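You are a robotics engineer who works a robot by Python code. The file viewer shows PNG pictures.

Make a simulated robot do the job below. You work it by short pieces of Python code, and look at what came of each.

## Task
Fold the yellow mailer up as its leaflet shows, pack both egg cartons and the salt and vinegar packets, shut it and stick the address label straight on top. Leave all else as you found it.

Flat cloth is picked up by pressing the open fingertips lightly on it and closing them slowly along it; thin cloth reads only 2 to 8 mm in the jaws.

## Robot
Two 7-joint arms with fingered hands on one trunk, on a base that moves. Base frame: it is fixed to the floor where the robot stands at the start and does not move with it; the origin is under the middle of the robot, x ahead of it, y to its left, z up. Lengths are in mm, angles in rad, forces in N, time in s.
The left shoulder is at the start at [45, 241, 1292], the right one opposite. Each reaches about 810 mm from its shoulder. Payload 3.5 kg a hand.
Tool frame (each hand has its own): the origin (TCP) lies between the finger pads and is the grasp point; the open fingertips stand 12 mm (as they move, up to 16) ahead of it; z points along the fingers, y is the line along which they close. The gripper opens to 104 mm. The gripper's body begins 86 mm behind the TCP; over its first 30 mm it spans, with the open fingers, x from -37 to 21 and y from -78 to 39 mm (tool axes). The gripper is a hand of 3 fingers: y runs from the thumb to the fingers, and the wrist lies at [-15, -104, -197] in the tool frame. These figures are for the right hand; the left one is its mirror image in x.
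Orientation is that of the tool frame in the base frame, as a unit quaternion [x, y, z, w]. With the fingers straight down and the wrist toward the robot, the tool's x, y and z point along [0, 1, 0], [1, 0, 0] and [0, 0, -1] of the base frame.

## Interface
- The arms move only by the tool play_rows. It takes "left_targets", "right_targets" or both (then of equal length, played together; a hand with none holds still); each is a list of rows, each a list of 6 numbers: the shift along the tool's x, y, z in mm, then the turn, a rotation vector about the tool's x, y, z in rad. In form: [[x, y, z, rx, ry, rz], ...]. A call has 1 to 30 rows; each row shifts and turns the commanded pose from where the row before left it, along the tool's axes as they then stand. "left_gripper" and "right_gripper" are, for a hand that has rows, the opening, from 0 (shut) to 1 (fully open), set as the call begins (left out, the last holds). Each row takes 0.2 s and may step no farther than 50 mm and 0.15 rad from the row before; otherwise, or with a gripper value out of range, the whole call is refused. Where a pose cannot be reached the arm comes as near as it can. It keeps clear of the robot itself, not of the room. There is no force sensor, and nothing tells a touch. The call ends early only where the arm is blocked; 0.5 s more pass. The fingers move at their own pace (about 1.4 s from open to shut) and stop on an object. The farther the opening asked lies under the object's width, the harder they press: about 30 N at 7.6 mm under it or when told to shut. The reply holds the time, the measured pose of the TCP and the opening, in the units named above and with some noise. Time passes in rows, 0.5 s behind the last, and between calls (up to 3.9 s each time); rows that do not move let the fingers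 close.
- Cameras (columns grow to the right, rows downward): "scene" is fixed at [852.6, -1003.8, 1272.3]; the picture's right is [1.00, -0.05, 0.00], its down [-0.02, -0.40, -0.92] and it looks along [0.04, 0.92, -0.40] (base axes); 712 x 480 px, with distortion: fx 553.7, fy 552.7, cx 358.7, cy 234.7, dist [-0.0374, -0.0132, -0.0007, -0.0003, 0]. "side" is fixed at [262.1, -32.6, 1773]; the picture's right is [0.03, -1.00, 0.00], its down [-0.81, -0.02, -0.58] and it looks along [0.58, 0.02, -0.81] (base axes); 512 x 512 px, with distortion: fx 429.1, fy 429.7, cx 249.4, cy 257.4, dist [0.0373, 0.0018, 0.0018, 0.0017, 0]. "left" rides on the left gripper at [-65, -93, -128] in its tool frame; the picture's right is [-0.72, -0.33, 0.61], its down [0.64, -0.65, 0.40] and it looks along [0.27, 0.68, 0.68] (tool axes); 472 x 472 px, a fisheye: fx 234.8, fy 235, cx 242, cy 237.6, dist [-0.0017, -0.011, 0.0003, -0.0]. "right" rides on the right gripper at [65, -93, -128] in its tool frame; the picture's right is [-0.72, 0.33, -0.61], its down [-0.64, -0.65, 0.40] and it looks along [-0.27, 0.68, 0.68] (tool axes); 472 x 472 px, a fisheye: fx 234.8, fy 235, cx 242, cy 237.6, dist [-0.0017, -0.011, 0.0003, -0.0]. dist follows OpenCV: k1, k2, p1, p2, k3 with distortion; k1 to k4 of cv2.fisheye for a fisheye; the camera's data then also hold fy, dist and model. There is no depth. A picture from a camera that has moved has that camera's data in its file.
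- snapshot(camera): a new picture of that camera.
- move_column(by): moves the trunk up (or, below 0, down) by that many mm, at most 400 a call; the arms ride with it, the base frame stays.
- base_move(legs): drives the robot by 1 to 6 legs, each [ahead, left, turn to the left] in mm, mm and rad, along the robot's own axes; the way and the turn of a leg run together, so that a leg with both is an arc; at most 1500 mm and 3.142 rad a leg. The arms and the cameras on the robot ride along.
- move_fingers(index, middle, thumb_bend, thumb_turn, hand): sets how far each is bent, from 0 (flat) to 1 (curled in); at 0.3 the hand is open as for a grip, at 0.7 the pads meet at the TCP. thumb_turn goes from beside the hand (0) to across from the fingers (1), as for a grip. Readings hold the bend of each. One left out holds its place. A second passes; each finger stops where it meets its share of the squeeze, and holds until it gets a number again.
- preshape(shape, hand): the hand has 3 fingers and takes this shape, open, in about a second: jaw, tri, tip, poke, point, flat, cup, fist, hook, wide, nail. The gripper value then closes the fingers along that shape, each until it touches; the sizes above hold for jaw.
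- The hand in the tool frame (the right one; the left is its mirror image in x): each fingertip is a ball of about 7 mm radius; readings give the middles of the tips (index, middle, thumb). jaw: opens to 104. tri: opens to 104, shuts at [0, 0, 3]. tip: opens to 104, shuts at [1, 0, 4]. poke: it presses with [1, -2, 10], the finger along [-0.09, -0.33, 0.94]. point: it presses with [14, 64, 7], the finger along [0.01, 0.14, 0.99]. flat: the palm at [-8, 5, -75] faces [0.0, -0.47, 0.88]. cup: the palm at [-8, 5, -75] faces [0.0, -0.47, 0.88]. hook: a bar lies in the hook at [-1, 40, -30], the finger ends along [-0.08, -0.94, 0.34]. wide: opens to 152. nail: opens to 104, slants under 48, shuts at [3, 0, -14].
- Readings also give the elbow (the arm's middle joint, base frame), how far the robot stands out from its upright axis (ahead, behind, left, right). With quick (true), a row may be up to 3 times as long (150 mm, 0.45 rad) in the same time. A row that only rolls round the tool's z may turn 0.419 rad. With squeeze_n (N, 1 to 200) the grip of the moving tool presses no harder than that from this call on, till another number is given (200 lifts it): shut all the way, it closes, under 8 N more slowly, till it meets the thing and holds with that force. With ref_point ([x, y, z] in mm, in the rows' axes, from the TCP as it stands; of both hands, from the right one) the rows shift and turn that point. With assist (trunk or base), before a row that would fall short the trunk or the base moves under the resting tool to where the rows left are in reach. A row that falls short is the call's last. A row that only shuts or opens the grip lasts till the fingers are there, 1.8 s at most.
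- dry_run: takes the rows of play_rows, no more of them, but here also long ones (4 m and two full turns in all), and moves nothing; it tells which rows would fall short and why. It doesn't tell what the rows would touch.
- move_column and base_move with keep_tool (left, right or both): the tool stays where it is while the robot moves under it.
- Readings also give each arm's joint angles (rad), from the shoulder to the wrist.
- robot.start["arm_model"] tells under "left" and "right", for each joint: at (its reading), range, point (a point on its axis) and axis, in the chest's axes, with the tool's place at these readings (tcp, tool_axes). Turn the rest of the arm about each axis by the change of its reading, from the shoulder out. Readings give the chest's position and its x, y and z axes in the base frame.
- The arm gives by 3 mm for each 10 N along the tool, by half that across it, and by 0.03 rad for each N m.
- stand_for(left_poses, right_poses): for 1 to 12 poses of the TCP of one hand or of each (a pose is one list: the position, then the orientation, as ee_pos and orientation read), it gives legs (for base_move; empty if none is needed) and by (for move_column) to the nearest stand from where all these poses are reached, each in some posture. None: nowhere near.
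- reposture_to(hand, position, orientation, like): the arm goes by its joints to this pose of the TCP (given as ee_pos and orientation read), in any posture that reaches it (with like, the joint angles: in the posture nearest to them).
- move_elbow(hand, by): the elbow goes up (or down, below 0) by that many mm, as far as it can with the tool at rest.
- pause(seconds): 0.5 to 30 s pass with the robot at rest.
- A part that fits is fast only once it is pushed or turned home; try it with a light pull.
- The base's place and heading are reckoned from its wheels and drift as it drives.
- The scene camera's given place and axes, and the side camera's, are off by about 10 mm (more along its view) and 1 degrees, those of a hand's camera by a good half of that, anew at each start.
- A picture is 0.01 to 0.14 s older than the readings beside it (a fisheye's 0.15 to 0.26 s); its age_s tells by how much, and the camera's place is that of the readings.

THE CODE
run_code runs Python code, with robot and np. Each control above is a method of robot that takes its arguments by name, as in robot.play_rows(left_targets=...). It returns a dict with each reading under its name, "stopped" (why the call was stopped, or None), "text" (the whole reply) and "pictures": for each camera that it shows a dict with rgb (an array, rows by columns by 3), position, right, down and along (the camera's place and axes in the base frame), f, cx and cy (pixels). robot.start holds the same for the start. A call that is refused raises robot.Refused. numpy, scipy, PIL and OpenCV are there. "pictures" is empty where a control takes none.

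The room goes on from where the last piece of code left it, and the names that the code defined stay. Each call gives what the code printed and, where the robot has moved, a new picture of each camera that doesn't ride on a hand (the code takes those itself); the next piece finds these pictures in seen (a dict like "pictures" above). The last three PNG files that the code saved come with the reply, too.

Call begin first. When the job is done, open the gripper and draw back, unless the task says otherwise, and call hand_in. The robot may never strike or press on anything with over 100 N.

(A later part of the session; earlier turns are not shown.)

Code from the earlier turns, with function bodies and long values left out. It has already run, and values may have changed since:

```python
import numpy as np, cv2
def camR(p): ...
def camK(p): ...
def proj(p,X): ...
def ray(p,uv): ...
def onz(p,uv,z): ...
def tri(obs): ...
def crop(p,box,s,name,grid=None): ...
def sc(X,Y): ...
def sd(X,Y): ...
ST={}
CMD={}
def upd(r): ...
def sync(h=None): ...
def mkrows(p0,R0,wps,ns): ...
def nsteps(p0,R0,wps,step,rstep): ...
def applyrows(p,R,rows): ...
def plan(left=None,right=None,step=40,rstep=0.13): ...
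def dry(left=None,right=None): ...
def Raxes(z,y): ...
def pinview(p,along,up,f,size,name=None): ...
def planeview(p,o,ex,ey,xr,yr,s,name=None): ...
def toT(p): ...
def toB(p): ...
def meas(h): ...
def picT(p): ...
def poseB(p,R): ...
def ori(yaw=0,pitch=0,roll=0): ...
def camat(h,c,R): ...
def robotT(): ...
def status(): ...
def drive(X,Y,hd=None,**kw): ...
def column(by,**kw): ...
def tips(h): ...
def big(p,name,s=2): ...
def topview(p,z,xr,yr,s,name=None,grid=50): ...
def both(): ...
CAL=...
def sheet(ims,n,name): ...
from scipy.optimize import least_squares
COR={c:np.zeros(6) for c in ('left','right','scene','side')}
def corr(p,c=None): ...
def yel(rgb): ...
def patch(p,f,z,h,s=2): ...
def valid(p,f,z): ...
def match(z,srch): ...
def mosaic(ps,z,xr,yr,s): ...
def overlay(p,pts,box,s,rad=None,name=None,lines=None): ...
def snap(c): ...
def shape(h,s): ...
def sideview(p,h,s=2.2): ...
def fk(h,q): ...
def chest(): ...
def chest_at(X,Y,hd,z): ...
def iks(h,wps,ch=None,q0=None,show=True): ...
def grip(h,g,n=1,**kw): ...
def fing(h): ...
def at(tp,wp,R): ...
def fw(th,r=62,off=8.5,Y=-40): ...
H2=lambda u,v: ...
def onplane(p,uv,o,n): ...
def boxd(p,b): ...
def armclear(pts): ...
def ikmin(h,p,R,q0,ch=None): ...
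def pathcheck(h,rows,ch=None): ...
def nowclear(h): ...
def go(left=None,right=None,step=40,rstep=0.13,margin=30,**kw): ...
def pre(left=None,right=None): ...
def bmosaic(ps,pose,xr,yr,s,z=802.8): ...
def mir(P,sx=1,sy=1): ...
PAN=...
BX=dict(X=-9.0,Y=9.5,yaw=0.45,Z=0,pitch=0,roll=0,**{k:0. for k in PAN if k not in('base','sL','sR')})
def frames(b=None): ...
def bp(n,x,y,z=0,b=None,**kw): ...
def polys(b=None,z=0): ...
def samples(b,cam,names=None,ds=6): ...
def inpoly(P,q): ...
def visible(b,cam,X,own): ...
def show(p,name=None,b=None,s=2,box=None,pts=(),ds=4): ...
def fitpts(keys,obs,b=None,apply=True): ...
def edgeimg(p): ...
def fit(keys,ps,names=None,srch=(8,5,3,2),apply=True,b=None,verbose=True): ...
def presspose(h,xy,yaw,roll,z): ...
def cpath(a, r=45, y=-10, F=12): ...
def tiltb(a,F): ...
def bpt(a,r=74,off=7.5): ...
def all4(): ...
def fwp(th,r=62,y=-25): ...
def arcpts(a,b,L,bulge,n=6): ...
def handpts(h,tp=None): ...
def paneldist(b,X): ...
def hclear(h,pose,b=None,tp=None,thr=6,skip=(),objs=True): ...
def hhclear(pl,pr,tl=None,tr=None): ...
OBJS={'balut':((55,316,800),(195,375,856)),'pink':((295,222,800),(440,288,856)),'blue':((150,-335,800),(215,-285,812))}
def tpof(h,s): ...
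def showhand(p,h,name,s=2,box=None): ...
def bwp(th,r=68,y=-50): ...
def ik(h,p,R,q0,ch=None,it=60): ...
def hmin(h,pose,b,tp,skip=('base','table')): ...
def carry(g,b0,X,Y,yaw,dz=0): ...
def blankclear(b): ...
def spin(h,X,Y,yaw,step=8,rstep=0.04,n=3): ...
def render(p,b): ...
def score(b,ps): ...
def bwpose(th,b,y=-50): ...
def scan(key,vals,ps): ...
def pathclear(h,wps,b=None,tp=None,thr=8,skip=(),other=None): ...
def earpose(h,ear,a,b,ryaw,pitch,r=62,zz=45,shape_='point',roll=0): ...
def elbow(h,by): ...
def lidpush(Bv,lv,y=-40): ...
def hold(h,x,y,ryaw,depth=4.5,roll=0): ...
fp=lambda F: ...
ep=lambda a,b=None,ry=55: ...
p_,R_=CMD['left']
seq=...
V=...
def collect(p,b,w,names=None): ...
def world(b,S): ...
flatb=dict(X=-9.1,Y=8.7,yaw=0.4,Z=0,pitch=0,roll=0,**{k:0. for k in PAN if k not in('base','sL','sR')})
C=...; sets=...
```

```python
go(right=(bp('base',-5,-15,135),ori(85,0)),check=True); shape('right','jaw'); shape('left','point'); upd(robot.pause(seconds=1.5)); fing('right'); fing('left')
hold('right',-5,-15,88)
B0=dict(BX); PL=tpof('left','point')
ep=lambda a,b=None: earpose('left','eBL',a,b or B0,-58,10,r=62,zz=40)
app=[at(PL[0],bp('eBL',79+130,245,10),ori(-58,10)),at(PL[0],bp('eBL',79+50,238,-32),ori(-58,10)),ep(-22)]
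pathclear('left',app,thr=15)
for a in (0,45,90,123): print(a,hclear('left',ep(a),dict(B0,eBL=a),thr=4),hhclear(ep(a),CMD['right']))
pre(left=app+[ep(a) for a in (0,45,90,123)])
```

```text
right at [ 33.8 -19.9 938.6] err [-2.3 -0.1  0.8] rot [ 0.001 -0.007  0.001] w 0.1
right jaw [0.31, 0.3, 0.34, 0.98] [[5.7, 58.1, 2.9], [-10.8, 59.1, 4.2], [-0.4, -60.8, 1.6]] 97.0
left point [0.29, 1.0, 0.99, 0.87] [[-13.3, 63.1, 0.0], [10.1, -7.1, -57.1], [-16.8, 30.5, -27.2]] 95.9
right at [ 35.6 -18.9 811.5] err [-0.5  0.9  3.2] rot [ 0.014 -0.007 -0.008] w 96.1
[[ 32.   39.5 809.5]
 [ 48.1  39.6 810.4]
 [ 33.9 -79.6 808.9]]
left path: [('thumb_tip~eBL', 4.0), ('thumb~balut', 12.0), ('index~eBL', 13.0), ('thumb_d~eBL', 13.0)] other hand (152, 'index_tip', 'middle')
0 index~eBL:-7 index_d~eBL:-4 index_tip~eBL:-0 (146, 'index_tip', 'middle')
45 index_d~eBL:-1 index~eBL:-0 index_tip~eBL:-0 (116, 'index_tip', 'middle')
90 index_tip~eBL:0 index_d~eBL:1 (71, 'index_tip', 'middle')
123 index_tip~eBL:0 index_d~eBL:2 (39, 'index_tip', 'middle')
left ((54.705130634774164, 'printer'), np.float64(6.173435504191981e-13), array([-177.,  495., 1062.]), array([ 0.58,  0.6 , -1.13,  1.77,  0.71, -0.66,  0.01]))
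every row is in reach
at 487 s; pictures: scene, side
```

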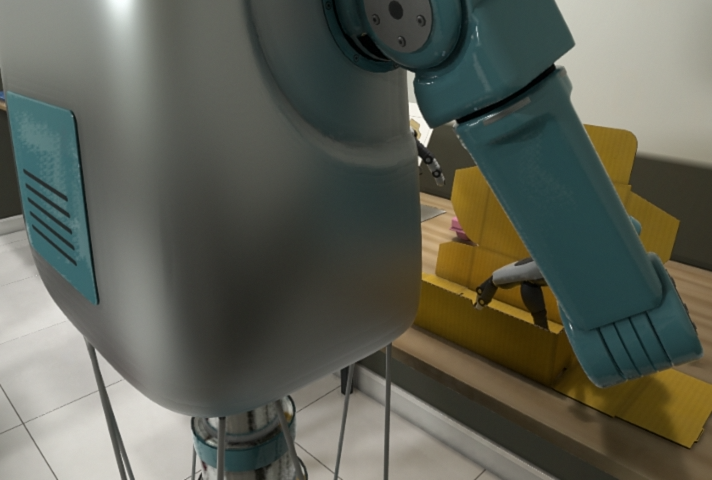

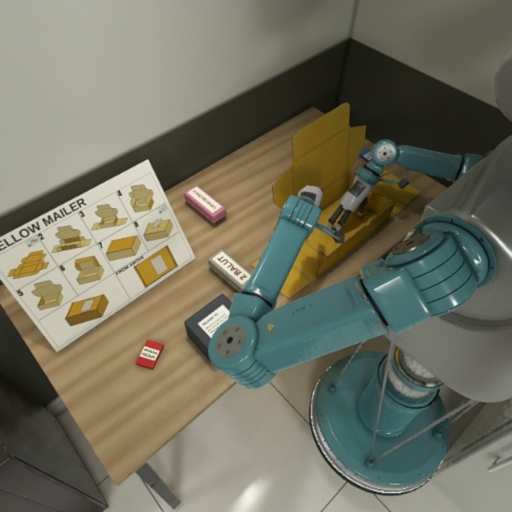

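```python
def planesweep(ps,xr,yr,zs):
    out=[]
    for z in zs:
        I=[np.array(topview(p,z,xr,yr,1.5,grid=0).convert('L'),float) for p in ps]
        I=[(i-i.mean())/i.std() for i in I]
        out.append(np.mean([np.mean(a*b) for k,a in enumerate(I) for b in I[k+1:]]))
    return [(z,round(o,2)) for z,o in zip(zs,out)]
c_=[corr(p) for p in CAL]
print(planesweep([c_[0],c_[4],c_[6],corr(V[8])],(75,175),(328,368),range(835,870,3)))
print(planesweep([c_[0],c_[1],c_[3],c_[7],corr(V[8])],(320,430),(235,275),range(835,870,3)))
print(planesweep([c_[5],c_[7],corr(V[5]),corr(V[7])],(160,205),(-330,-290),range(802,822,2)))
sheet([topview(corr(V[8]),853,(30,230),(280,400),4,grid=10),topview(c_[0],853,(280,480),(195,315),4,grid=10),topview(corr(V[5]),812,(80,280),(-370,-250),4,grid=10)],3,'a.png')
```

```text
[(835, np.float64(0.58)), (838, np.float64(0.6)), (841, np.float64(0.64)), (844, np.float64(0.68)), (847, np.float64(0.69)), (850, np.float64(0.67)), (853, np.float64(0.61)), (856, np.float64(0.5)), (859, np.float64(0.37)), (862, np.float64(0.28)), (865, np.float64(0.21)), (868, np.float64(0.15))]
[(835, np.float64(0.22)), (838, np.float64(0.23)), (841, np.float64(0.26)), (844, np.float64(0.34)), (847, np.float64(0.57)), (850, np.float64(0.83)), (853, np.float64(0.87)), (856, np.float64(0.8)), (859, np.float64(0.76)), (862, np.float64(0.75)), (865, np.float64(0.75)), (868, np.float64(0.73))]
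[(802, np.float64(0.52)), (804, np.float64(0.54)), (806, np.float64(0.58)), (808, np.float64(0.63)), (810, np.float64(0.7)), (812, np.float64(0.76)), (814, np.float64(0.77)), (816, np.float64(0.75)), (818, np.float64(0.73)), (820, np.float64(0.71))]
at 487 s; pictures: a.png
```

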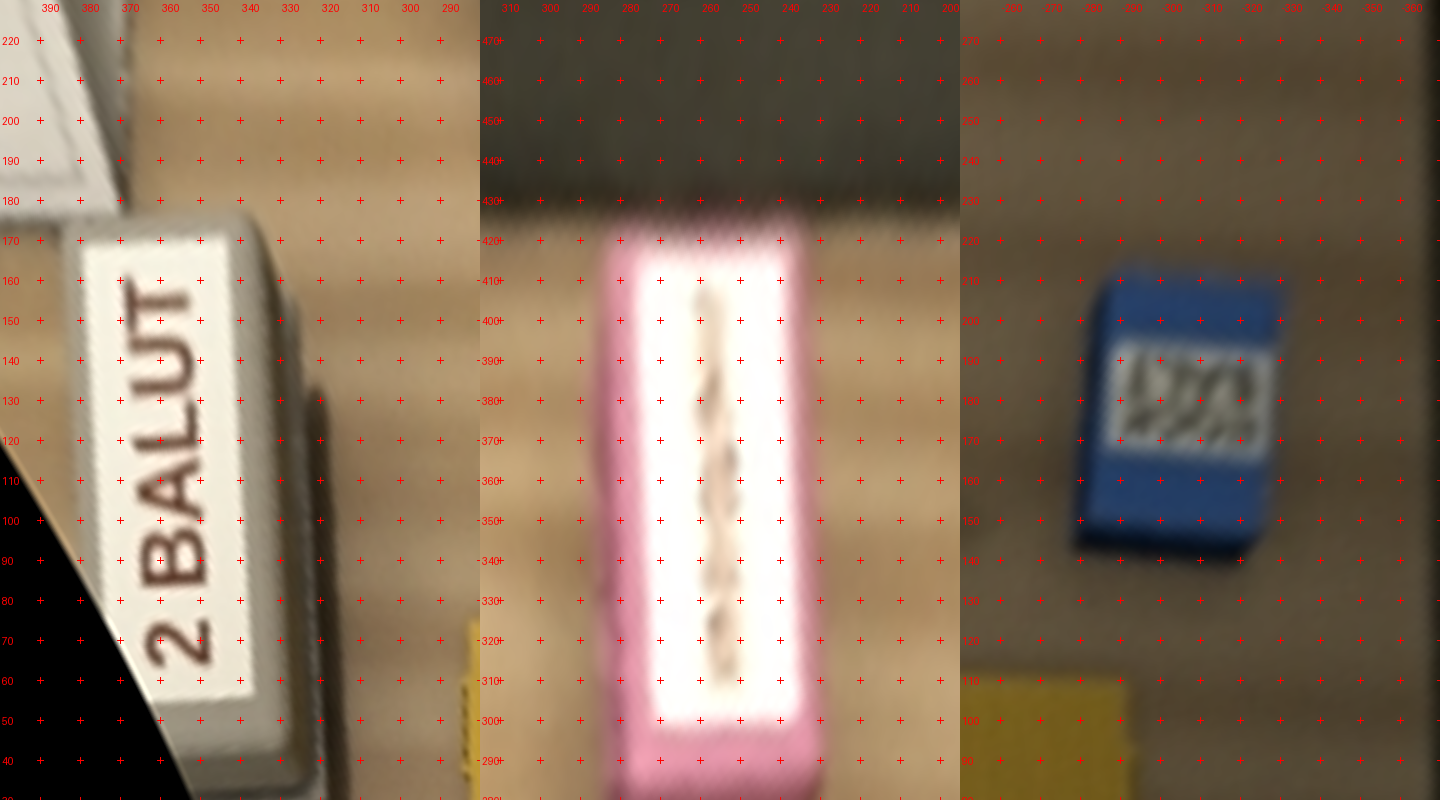

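```python
OBJS.update(balut=((38,325,800),(180,390,852)),pink=((285,226,800),(428,288,853)),blue=((145,-333,800),(215,-282,814)))
app=[at(PL[0],bp('eBL',79+130,240,10),ori(-58,10)),at(PL[0],bp('eBL',79+55,232,-32),ori(-58,10)),ep(-22)]
pathclear('left',app,thr=15)
go(left=app,step=20,check=True)
go(left=[ep(a) for a in (-10,0,15,30,45,60,70)],step=8)
pl,pr=both(); scan('B',np.arange(78,96,3),[pl,pr]); BX['eBL']=66; fit(['X','Y','yaw','B','eBL'],[pl,pr],srch=(10,6,4,2)); show(pr,'r.png'); show(pl,'l.png');
```

```text
left path: [('thumb_tip~eBL', 4.0), ('index~eBL', 13.0), ('thumb_d~eBL', 13.0)] other hand (152, 'index_tip', 'middle')
left at [130.  229.5 826.5] err [-2.6 -0.9  1. ] rot [ 0.003 -0.001  0.007] w 95.9
left at [ 45.3 204.7 838.7] err [-2.1  0.3  0.6] rot [ 0.001 -0.001  0.007] w 0.1
{'X': 40.7, 'Y': -6.5, 'yaw': 0.3, 'B': 89.6, 'eBL': 70.2} n 1470 med 0.42
at 501 s; pictures: scene, side, r.png, l.png
```

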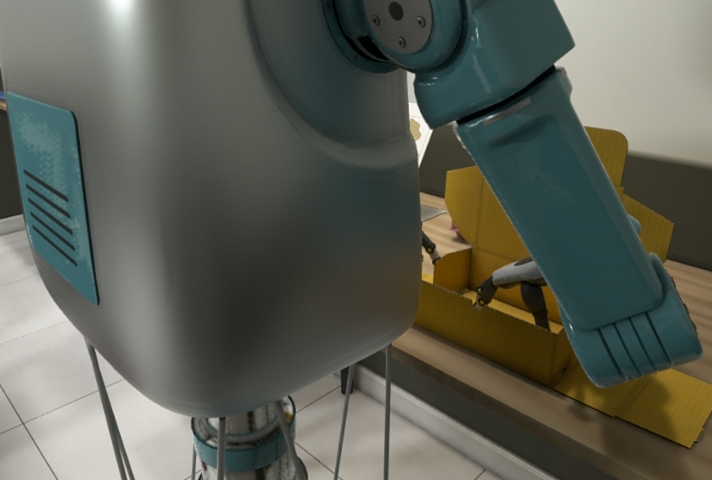

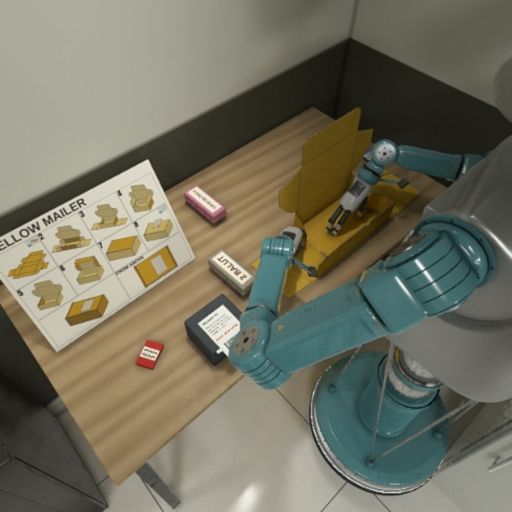

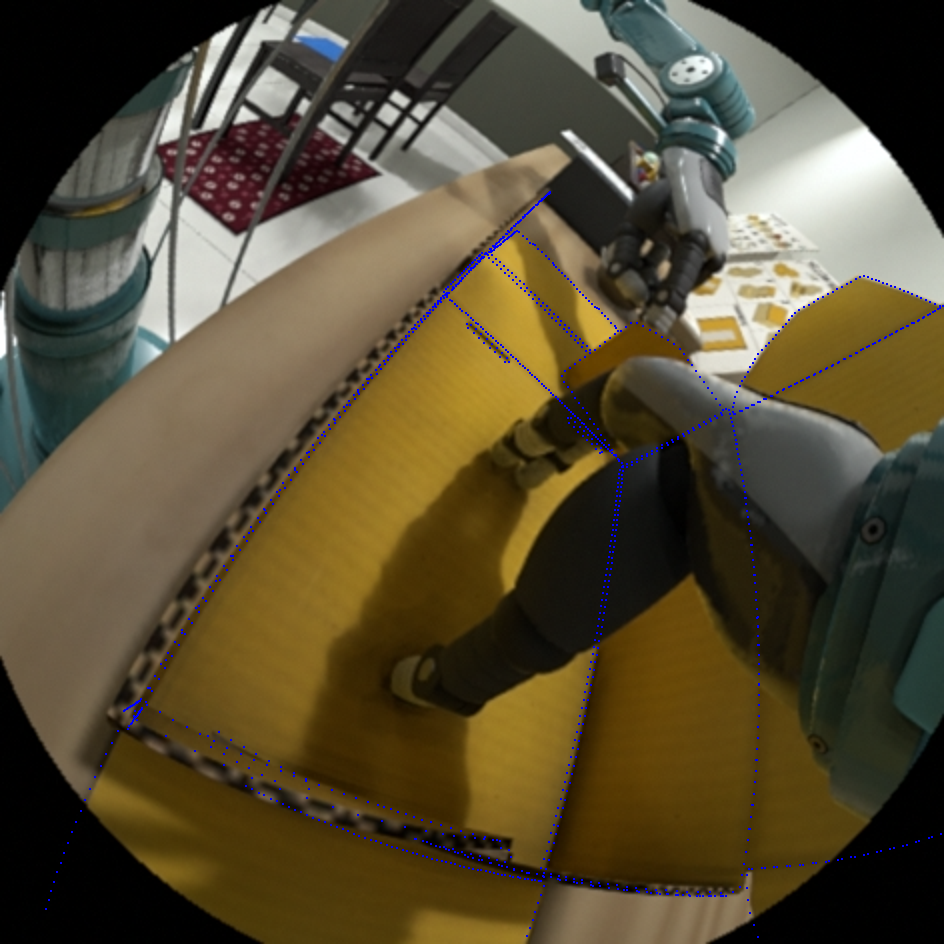

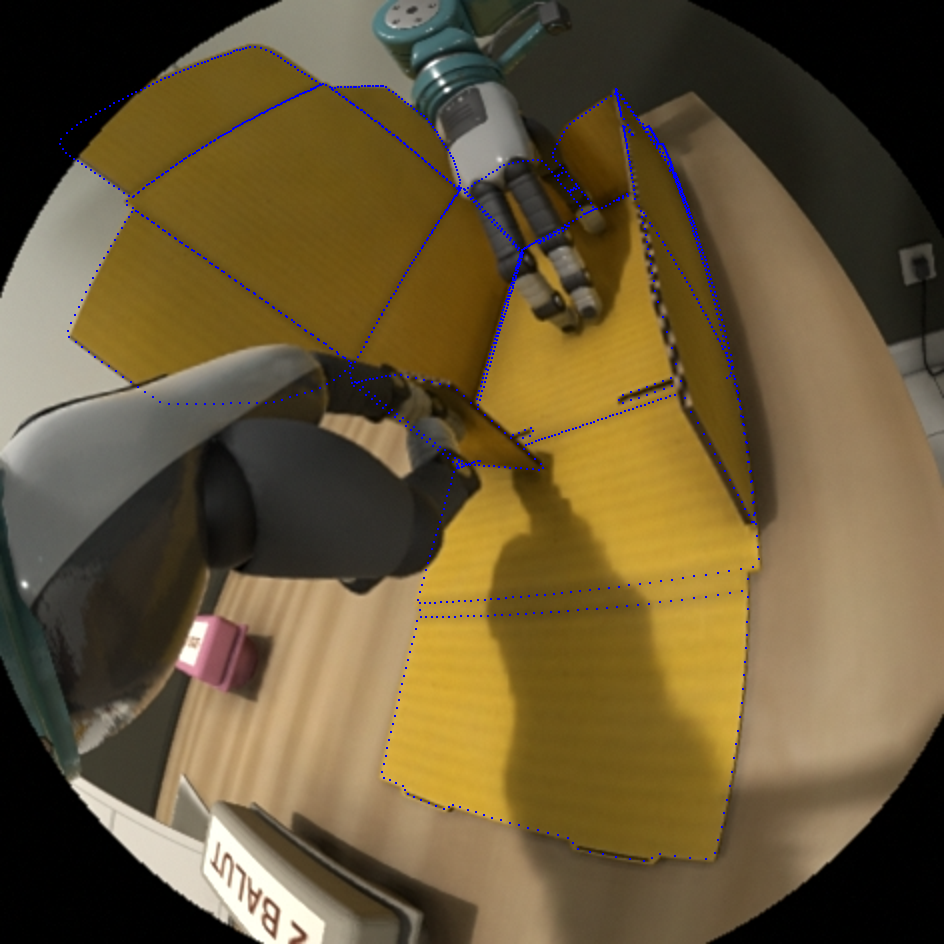

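```python
B0=dict(BX)
ep=lambda a,b=None: earpose('left','eBL',a,b or B0,-58,10,r=61,zz=47)
go(left=[ep(a) for a in (80,95,110,121)],step=8); upd(robot.pause(seconds=3))
pl,pr=both(); BX['eBL']=120; fit(['X','Y','yaw','B','eBL'],[pl,pr],srch=(10,6,4,2))
go(left=[ep(a) for a in (105,90,65)]+[at(PL[0],bp('base',10,200,110),ori(-58,8))],step=10)
pl,pr=both(); BX['eBL']=94; fit(['X','Y','yaw','F','B','eBL'],[pl,pr],srch=(10,6,4,2)); show(pl,'a.png')
B0=dict(BX)
ep=lambda a,b=None: earpose('left','eFL',a,b or B0,-58,8,r=60,zz=26)
app=[at(PL[0],bp('base',-115,195,115),ori(-58,8)),ep(-18)]
pathclear('left',app,thr=10); pre(left=app+[ep(a) for a in (0,45,90,123)])
go(left=app,step=20,check=True)
go(left=[ep(a) for a in (-5,10,25,40,55,70)],step=8)
pl,pr=both(); BX['eFL']=66; fit(['X','Y','yaw','F','eFL'],[pl,pr],srch=(10,6,4,2)); show(pr,'r.png'); show(pl,'l.png');
```

```text
left at [ 39.3 149.  838.3] err [-1.3 -0.2  0.4] rot [ 0.001 -0.001  0.009] w 0.0
{'X': 40.4, 'Y': -6.2, 'yaw': 0.5, 'B': 82.6, 'eBL': 124.5} n 1383 med 0.39
left at [ 25.1 254.  903.3] err [-1.3 -0.1 -0.8] rot [-0.001  0.001 -0.001] w 0.0
{'X': 41.2, 'Y': -4.9, 'yaw': 0.4, 'F': 90.0, 'B': 80.1, 'eBL': 91.0} n 1558 med 0.35
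left path: [] other hand (148, 'index_tip', 'index_d')
left ((89.19005115181932, 'printer'), np.float64(5.194056728044115e-13), array([-207.,  503., 1050.]), array([ 0.47,  0.63, -1.15,  1.88,  0.53, -0.69,  0.13]))
every row is in reach
left at [-89.6 226.  819. ] err [-1.4 -2.9  0.3] rot [ 0.002 -0.001  0.002] w 0.0
left at [ -9.4 204.  818.9] err [-1.4  0.6  0.2] rot [0.002 0.001 0.002] w 0.0
{'X': 42.1, 'Y': -5.4, 'yaw': 0.5, 'F': 92.9, 'eFL': 65.3} n 1154 med 0.38
at 532 s; pictures: scene, side, a.png, r.png, l.png
```

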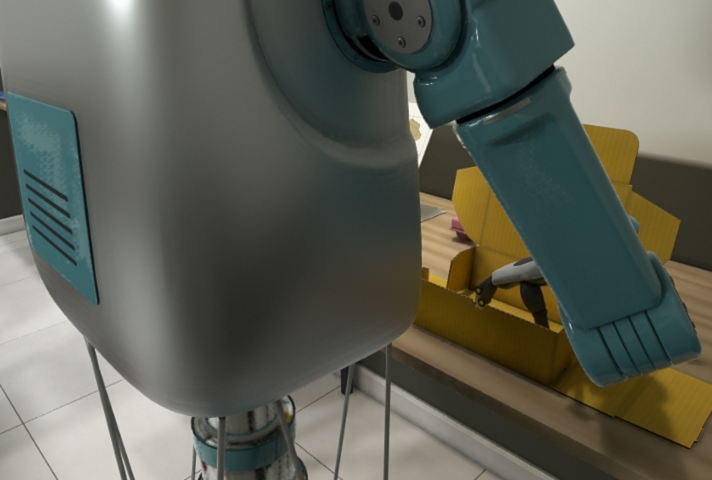

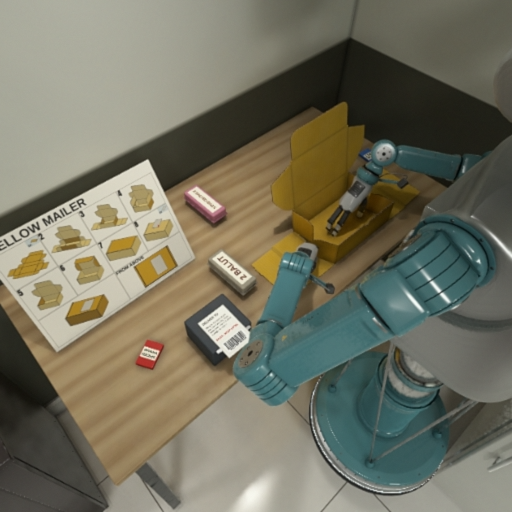

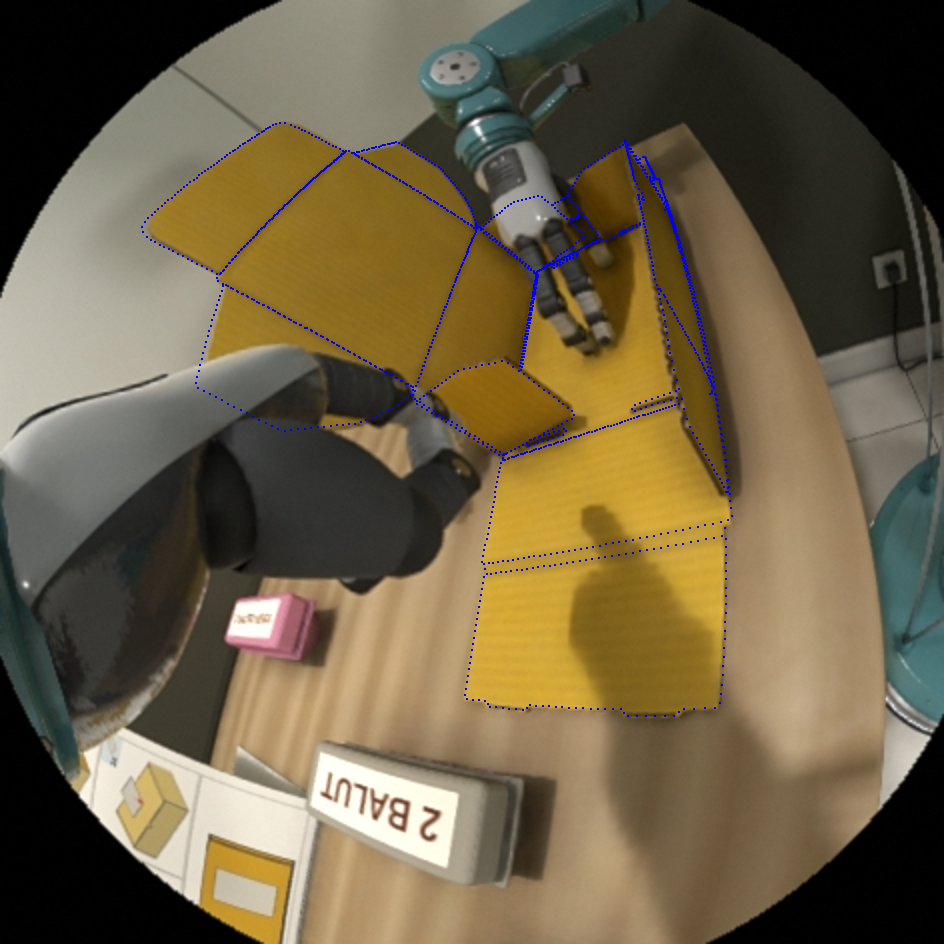

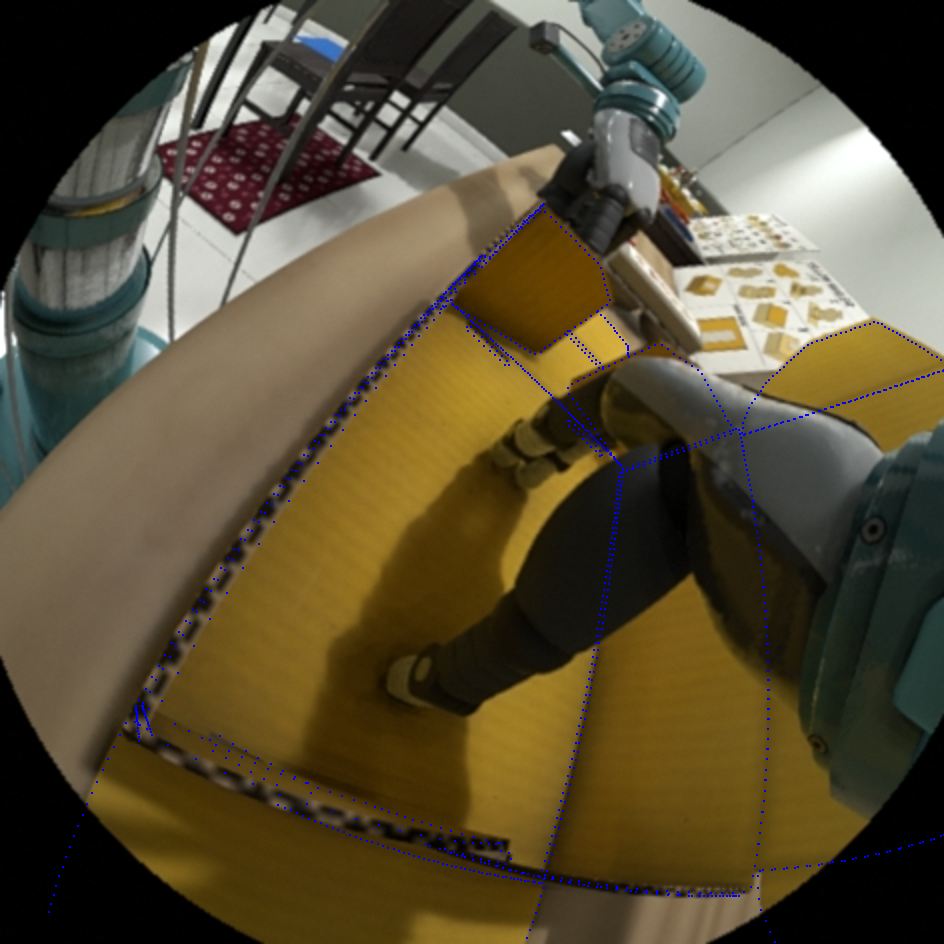

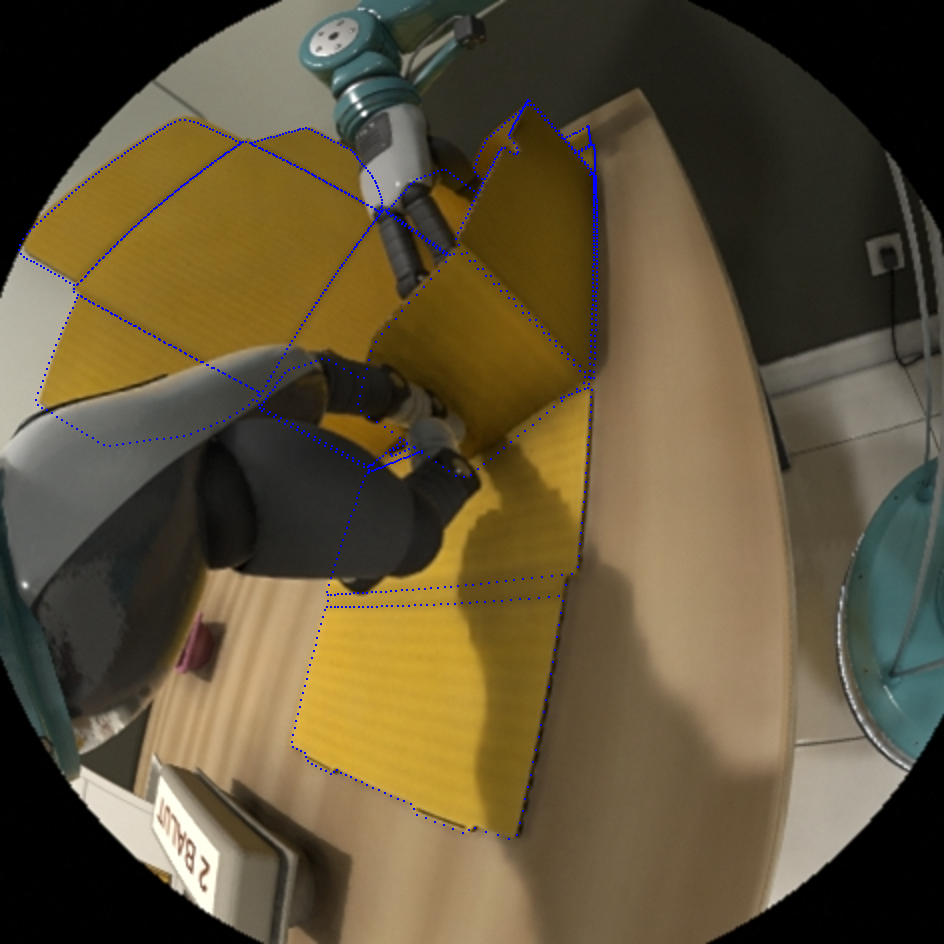

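```python
B0=dict(BX,F=87.5)
ep=lambda a,b=None: earpose('left','eFL',a,b or B0,-58,8,r=60,zz=26)
go(left=[ep(a) for a in (78,95,110,122)],step=8); upd(robot.pause(seconds=3))
pl,pr=both(); BX.update(eFL=120,F=88); fit(['X','Y','yaw','F','eFL'],[pl,pr],srch=(10,6,4,2))
go(left=[ep(a) for a in (105,90,70)]+[at(PL[0],bp('base',-20,190,60),ori(-58,8)),at(PL[0],bp('base',30,110,160),ori(-60,5))],step=10,check=True)
pl,pr=both(); BX['eFL']=94; fit(['X','Y','yaw','F','B','eFL','eBL','eFR','eBR'],[pl,pr],srch=(8,6,4,2)); show(pr,'r.png'); show(pl,'l.png');
```

```text
left at [ -6.3 148.1 822.2] err [ 0.  -1.7  1.1] rot [0.002 0.001 0.   ] w 0.1
{'X': 41.2, 'Y': -4.9, 'yaw': 0.4, 'F': 90.4, 'eFL': 123.6} n 1184 med 0.47
left at [ 47.6 165.8 957.4] err [-2.6 -0.8  0. ] rot [0.    0.002 0.001] w 0.0
{'X': 41.1, 'Y': -4.9, 'yaw': 0.5, 'F': 90.2, 'B': 80.4, 'eFL': 95.4, 'eBL': 92.5, 'eFR': 95.0, 'eBR': 93.0} n 1423 med 0.43
at 553 s; pictures: scene, side, r.png, l.png
```

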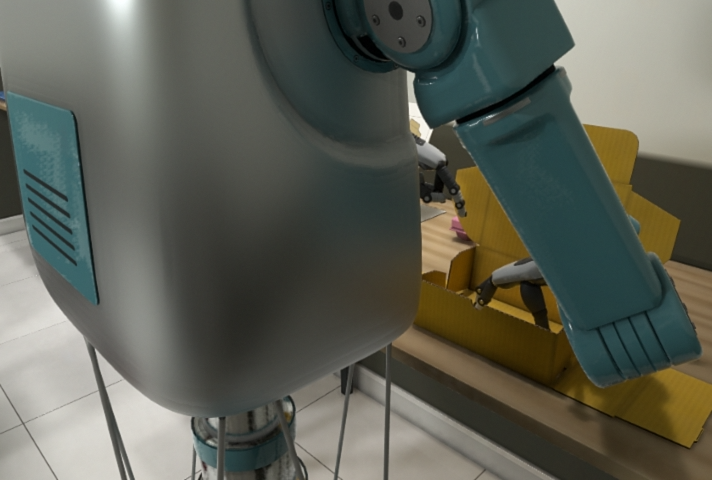

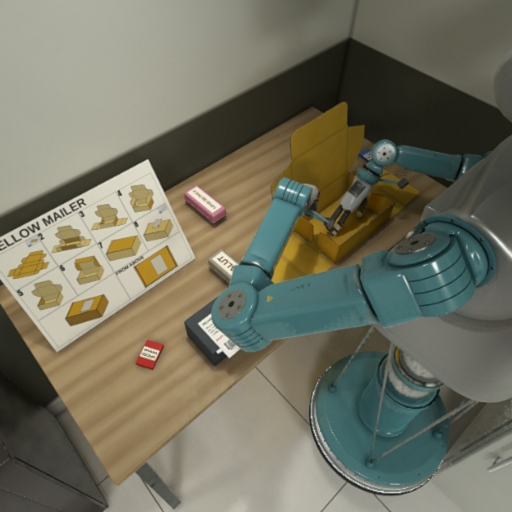

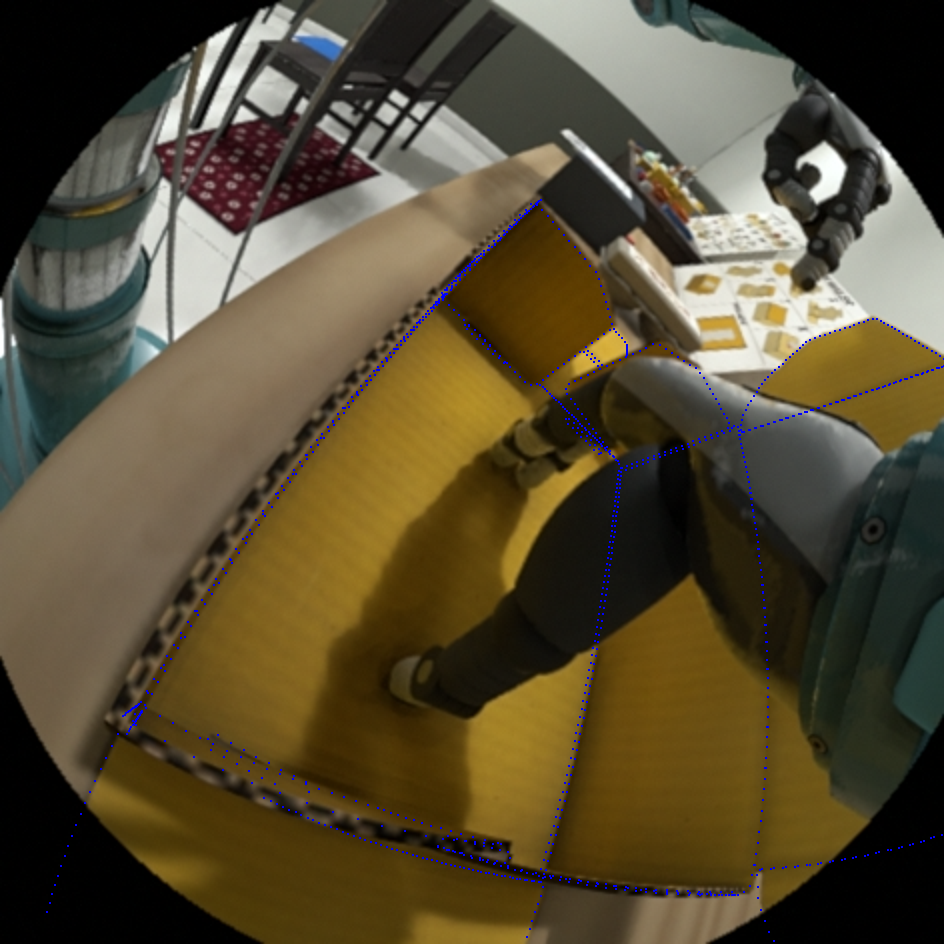

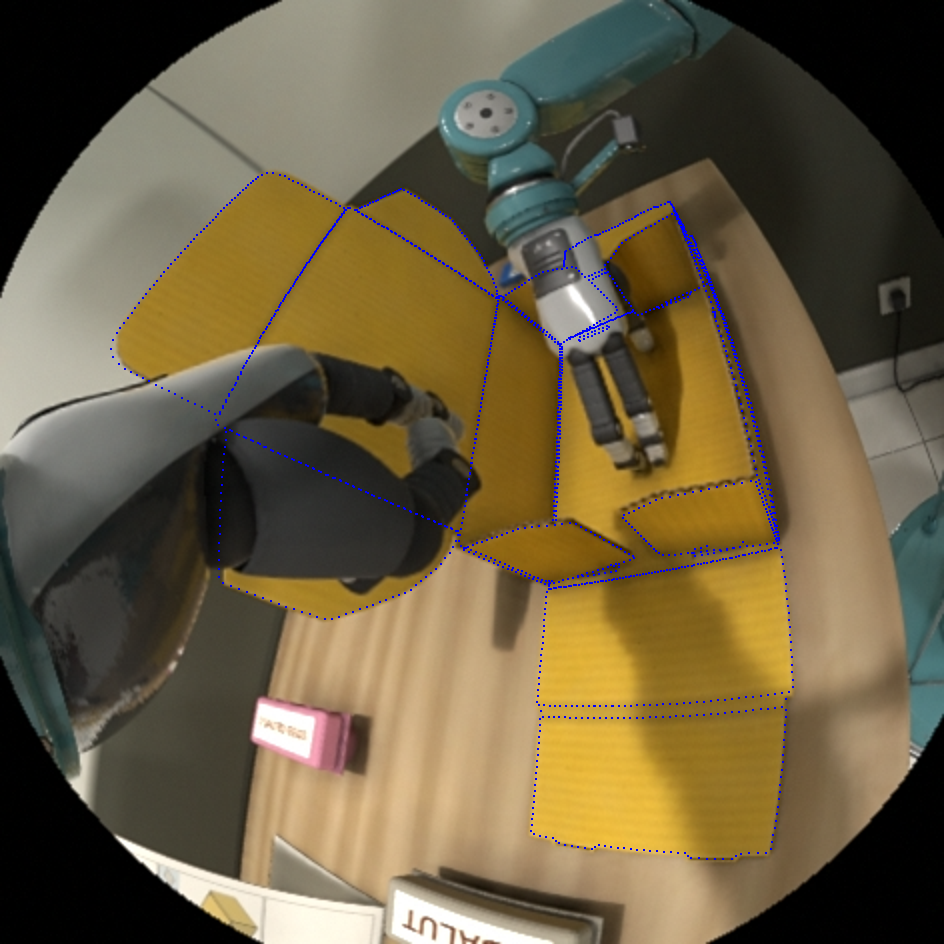

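```python
go(left=at(PL[0],(20,200,960),ori(-55,10)))
p_,R_=CMD['right']; go(right=(p_+[-25,0,1.5],R_),step=5)
pl,pr=both()
def scan2(ps,dX=(0,),dY=(0,),dyaw=(0,)):
    b=max((dict(BX,X=BX['X']+a,Y=BX['Y']+c,yaw=BX['yaw']+d) for a in dX for c in dY for d in dyaw),key=lambda b:score(b,ps)); BX.update(b)
scan2([pl,pr],dX=range(-30,5,5)); fit(['X','Y','yaw'],[pl,pr]); show(pl,'l.png');
```

```text
left at [ -5.7 256.5 948.8] err [-0.6 -2.3 -0.3] rot [ 0.003 -0.002  0.005] w 0.0
right at [ 11.2 -18.6 813. ] err [0.1 1.1 3.2] rot [ 0.014 -0.005 -0.01 ] w 92.4
{'X': 41.2, 'Y': -5.3, 'yaw': 0.7} n 1389 med 0.48
at 560 s; pictures: scene, side, l.png
```

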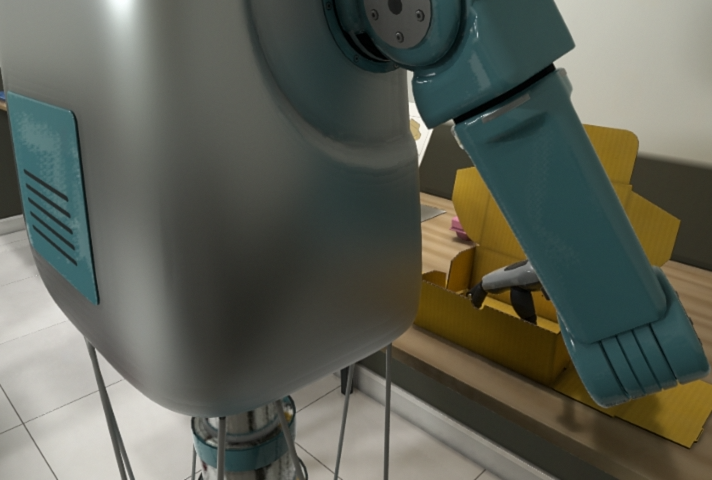

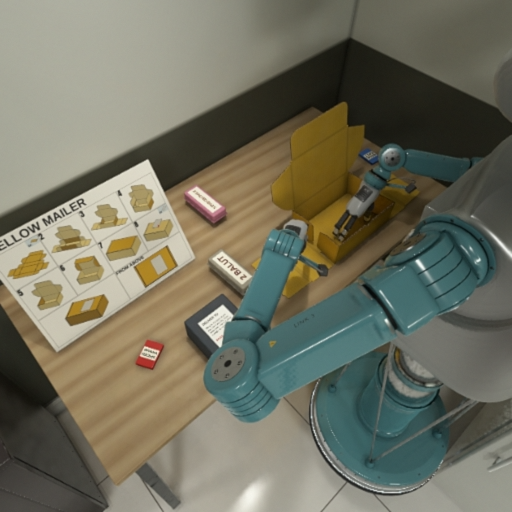

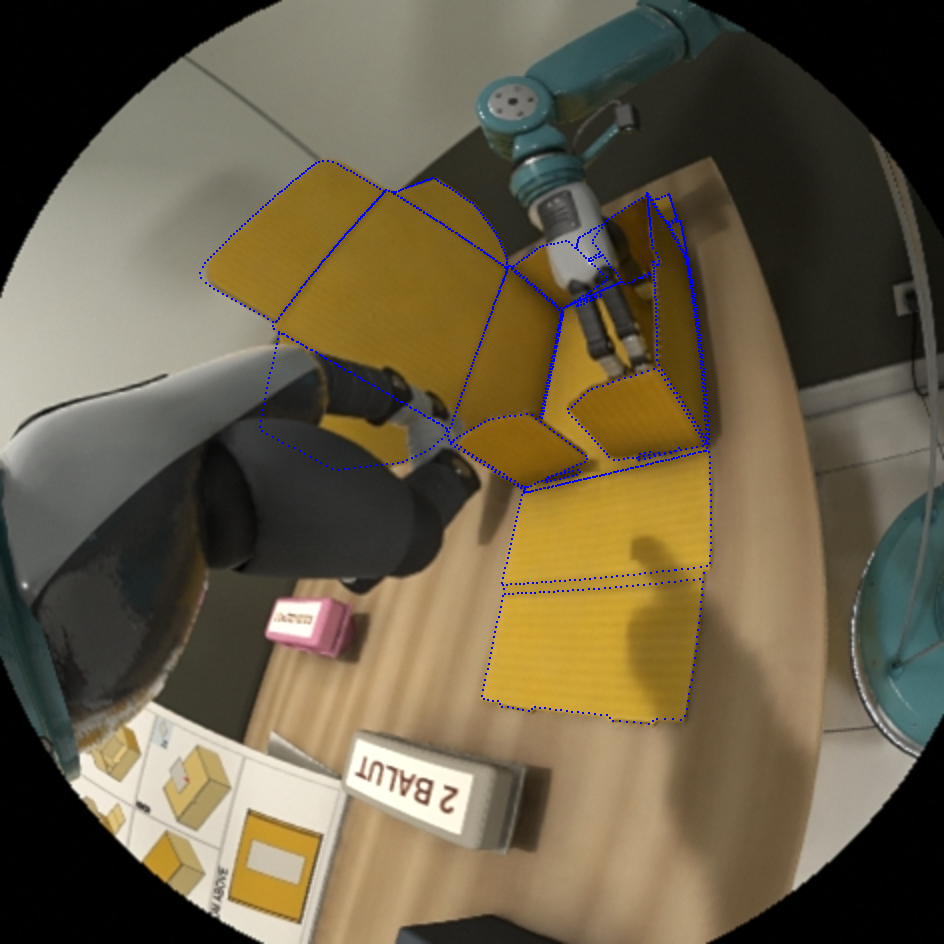

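```python
p_,R_=CMD['right']; go(right=(p_+[0,0,10],R_),step=5); upd(robot.pause(seconds=0.5))
Rp=ori(BX['yaw']+93,0,15); tp=np.array(ST['right_fingertips']); w_=Rp.apply(tp); print(w_.round(1))
c=bp('base',-77.6+7+4,0,13)-(w_[0]+w_[2])/2
print(hclear('right',(c,Rp),thr=12)); pre(right=[(c,Rp),(c+[-104,0,0],Rp)])
go(right=(c,Rp),step=10); go(right=(c+[-55,0,0],Rp),step=6)
pl,pr=both(); BX['X']-=51; scan2([pl,pr],dX=range(-10,11,5),dyaw=(-4,-2,0,2,4)); fit(['X','Y','yaw','F'],[pl,pr]); show(pl,'l.png');
```

```text
right at [  8.5 -19.3 820.5] err [-2.6  0.5  0.7] rot [ 0.002  0.    -0.006] w 101.9
[[-10.   57.6  -1.3]
 [  6.7  59.8  -5.6]
 [  3.8 -59.6  -0.2]]
index_tip~F:-2 index_d~F:-0 middle_tip~base:1 index~F:3 middle_tip~table:4 index_tip~base:5 thumb_tip~base:7 index_tip~table:8 thumb_tip~table:9 thumb_tip~F:10 thumb_d~F:11
right ((122.72638365869386, 'table'), np.float64(5.494744874003867e-13), array([-270., -282., 1025.]), array([ 0.16,  0.57, -0.67,  1.9 ,  1.15, -1.37, -0.88]))
every row is in reach
right at [-25.1  -7.  818. ] err [-2.8 -1.8  1.4] rot [ 0.003 -0.001 -0.003] w 101.4
right at [-79.2  -4.  817.6] err [-1.9  1.1  1. ] rot [ 0.002 -0.003 -0.003] w 103.2
{'X': -11.7, 'Y': 1.8, 'yaw': 5.7, 'F': 86.9} n 1283 med 0.44
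at 566 s; pictures: scene, side, l.png
```

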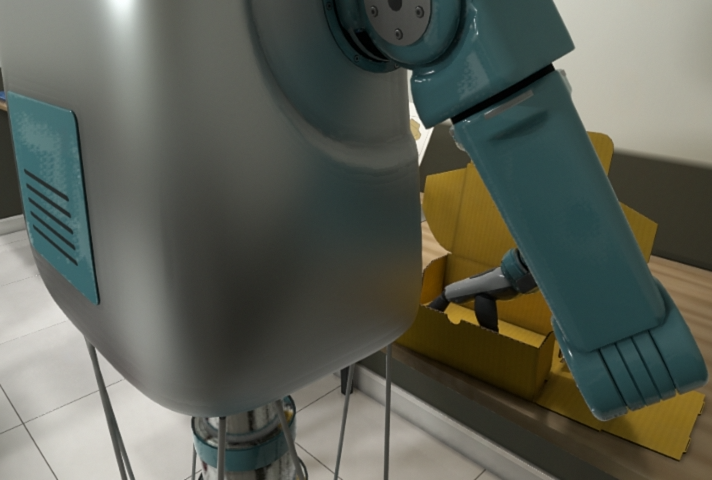

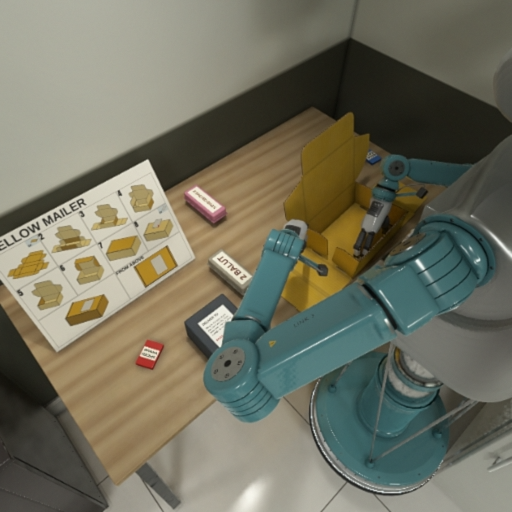

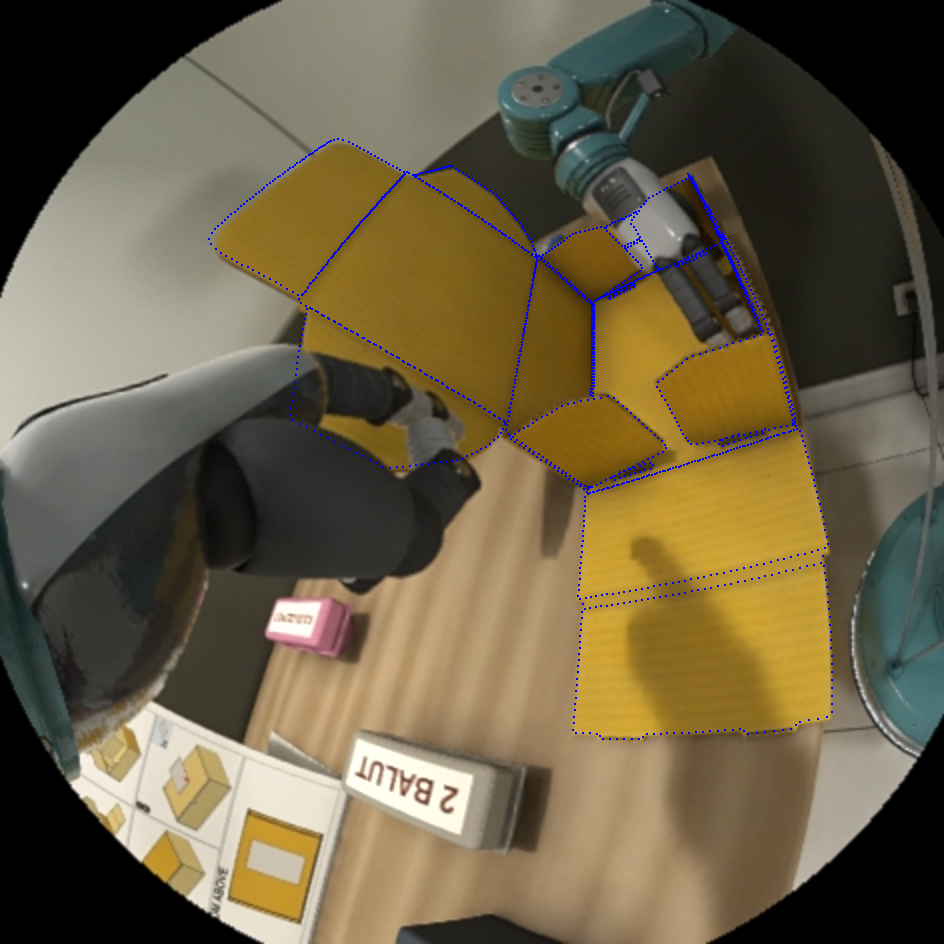

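```python
go(right=(c+[-89,0,0],Rp),step=6)
p_,R_=CMD['right']; go(right=(p_+[25,0,12],R_),step=10)
pl,pr=both(); BX['X']-=33; fit(['X','Y','yaw','F','B'],[pl,pr],srch=(10,6,4,2))
hold('right',10,-22,88)
pl,pr=both(); fit(['X','Y','yaw','F','B'],[pl,pr],srch=(6,4,2)); show(pl,'l.png'); topview(pl,800,(-200,100),(80,420),3,'a.png',grid=20); status()
```

```text
right at [-113.3   -4.7  817. ] err [-2.   0.4  0.4] rot [ 0.002 -0.003 -0.003] w 100.6
right at [-88.9  -4.4 829.7] err [-2.6  0.7  1.1] rot [ 0.002 -0.     0.   ] w 103.0
{'X': -46.2, 'Y': -0.1, 'yaw': 5.8, 'F': 87.1, 'B': 78.2} n 1354 med 0.39
right at [-36.  -18.8 813.1] err [-2.   2.2  4.6] rot [ 0.016 -0.009  0.002] w 102.8
[[-46.1  34.8 809.7]
 [-29.2  40.6 810.5]
 [-32.5 -79.5 811.1]]
{'X': -45.5, 'Y': 1.0, 'yaw': 5.9, 'F': 87.4, 'B': 78.4} n 1511 med 0.4
t 573.7 robot -363 104 0.3 chest [-337.  105. 1286.]
left [ -6.1 256.3 948.8] z [ 0.1  -0.14 -0.98] y [ 0.57 -0.8   0.17] w 0.0 elb [-228.  606. 1162.] q [0.6, 1.126, -1.042, 2.292, 0.848, -0.691, 0.176]
right [-36.2 -19.  813.3] z [ 0.01  0.02 -1.  ] y [-0.07  1.    0.02] w 96.0 elb [-248. -279. 1027.] q [0.234, 0.557, -0.611, 1.789, 1.129, -1.239, -1.1]
at 575 s; pictures: scene, side, l.png, a.png
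```

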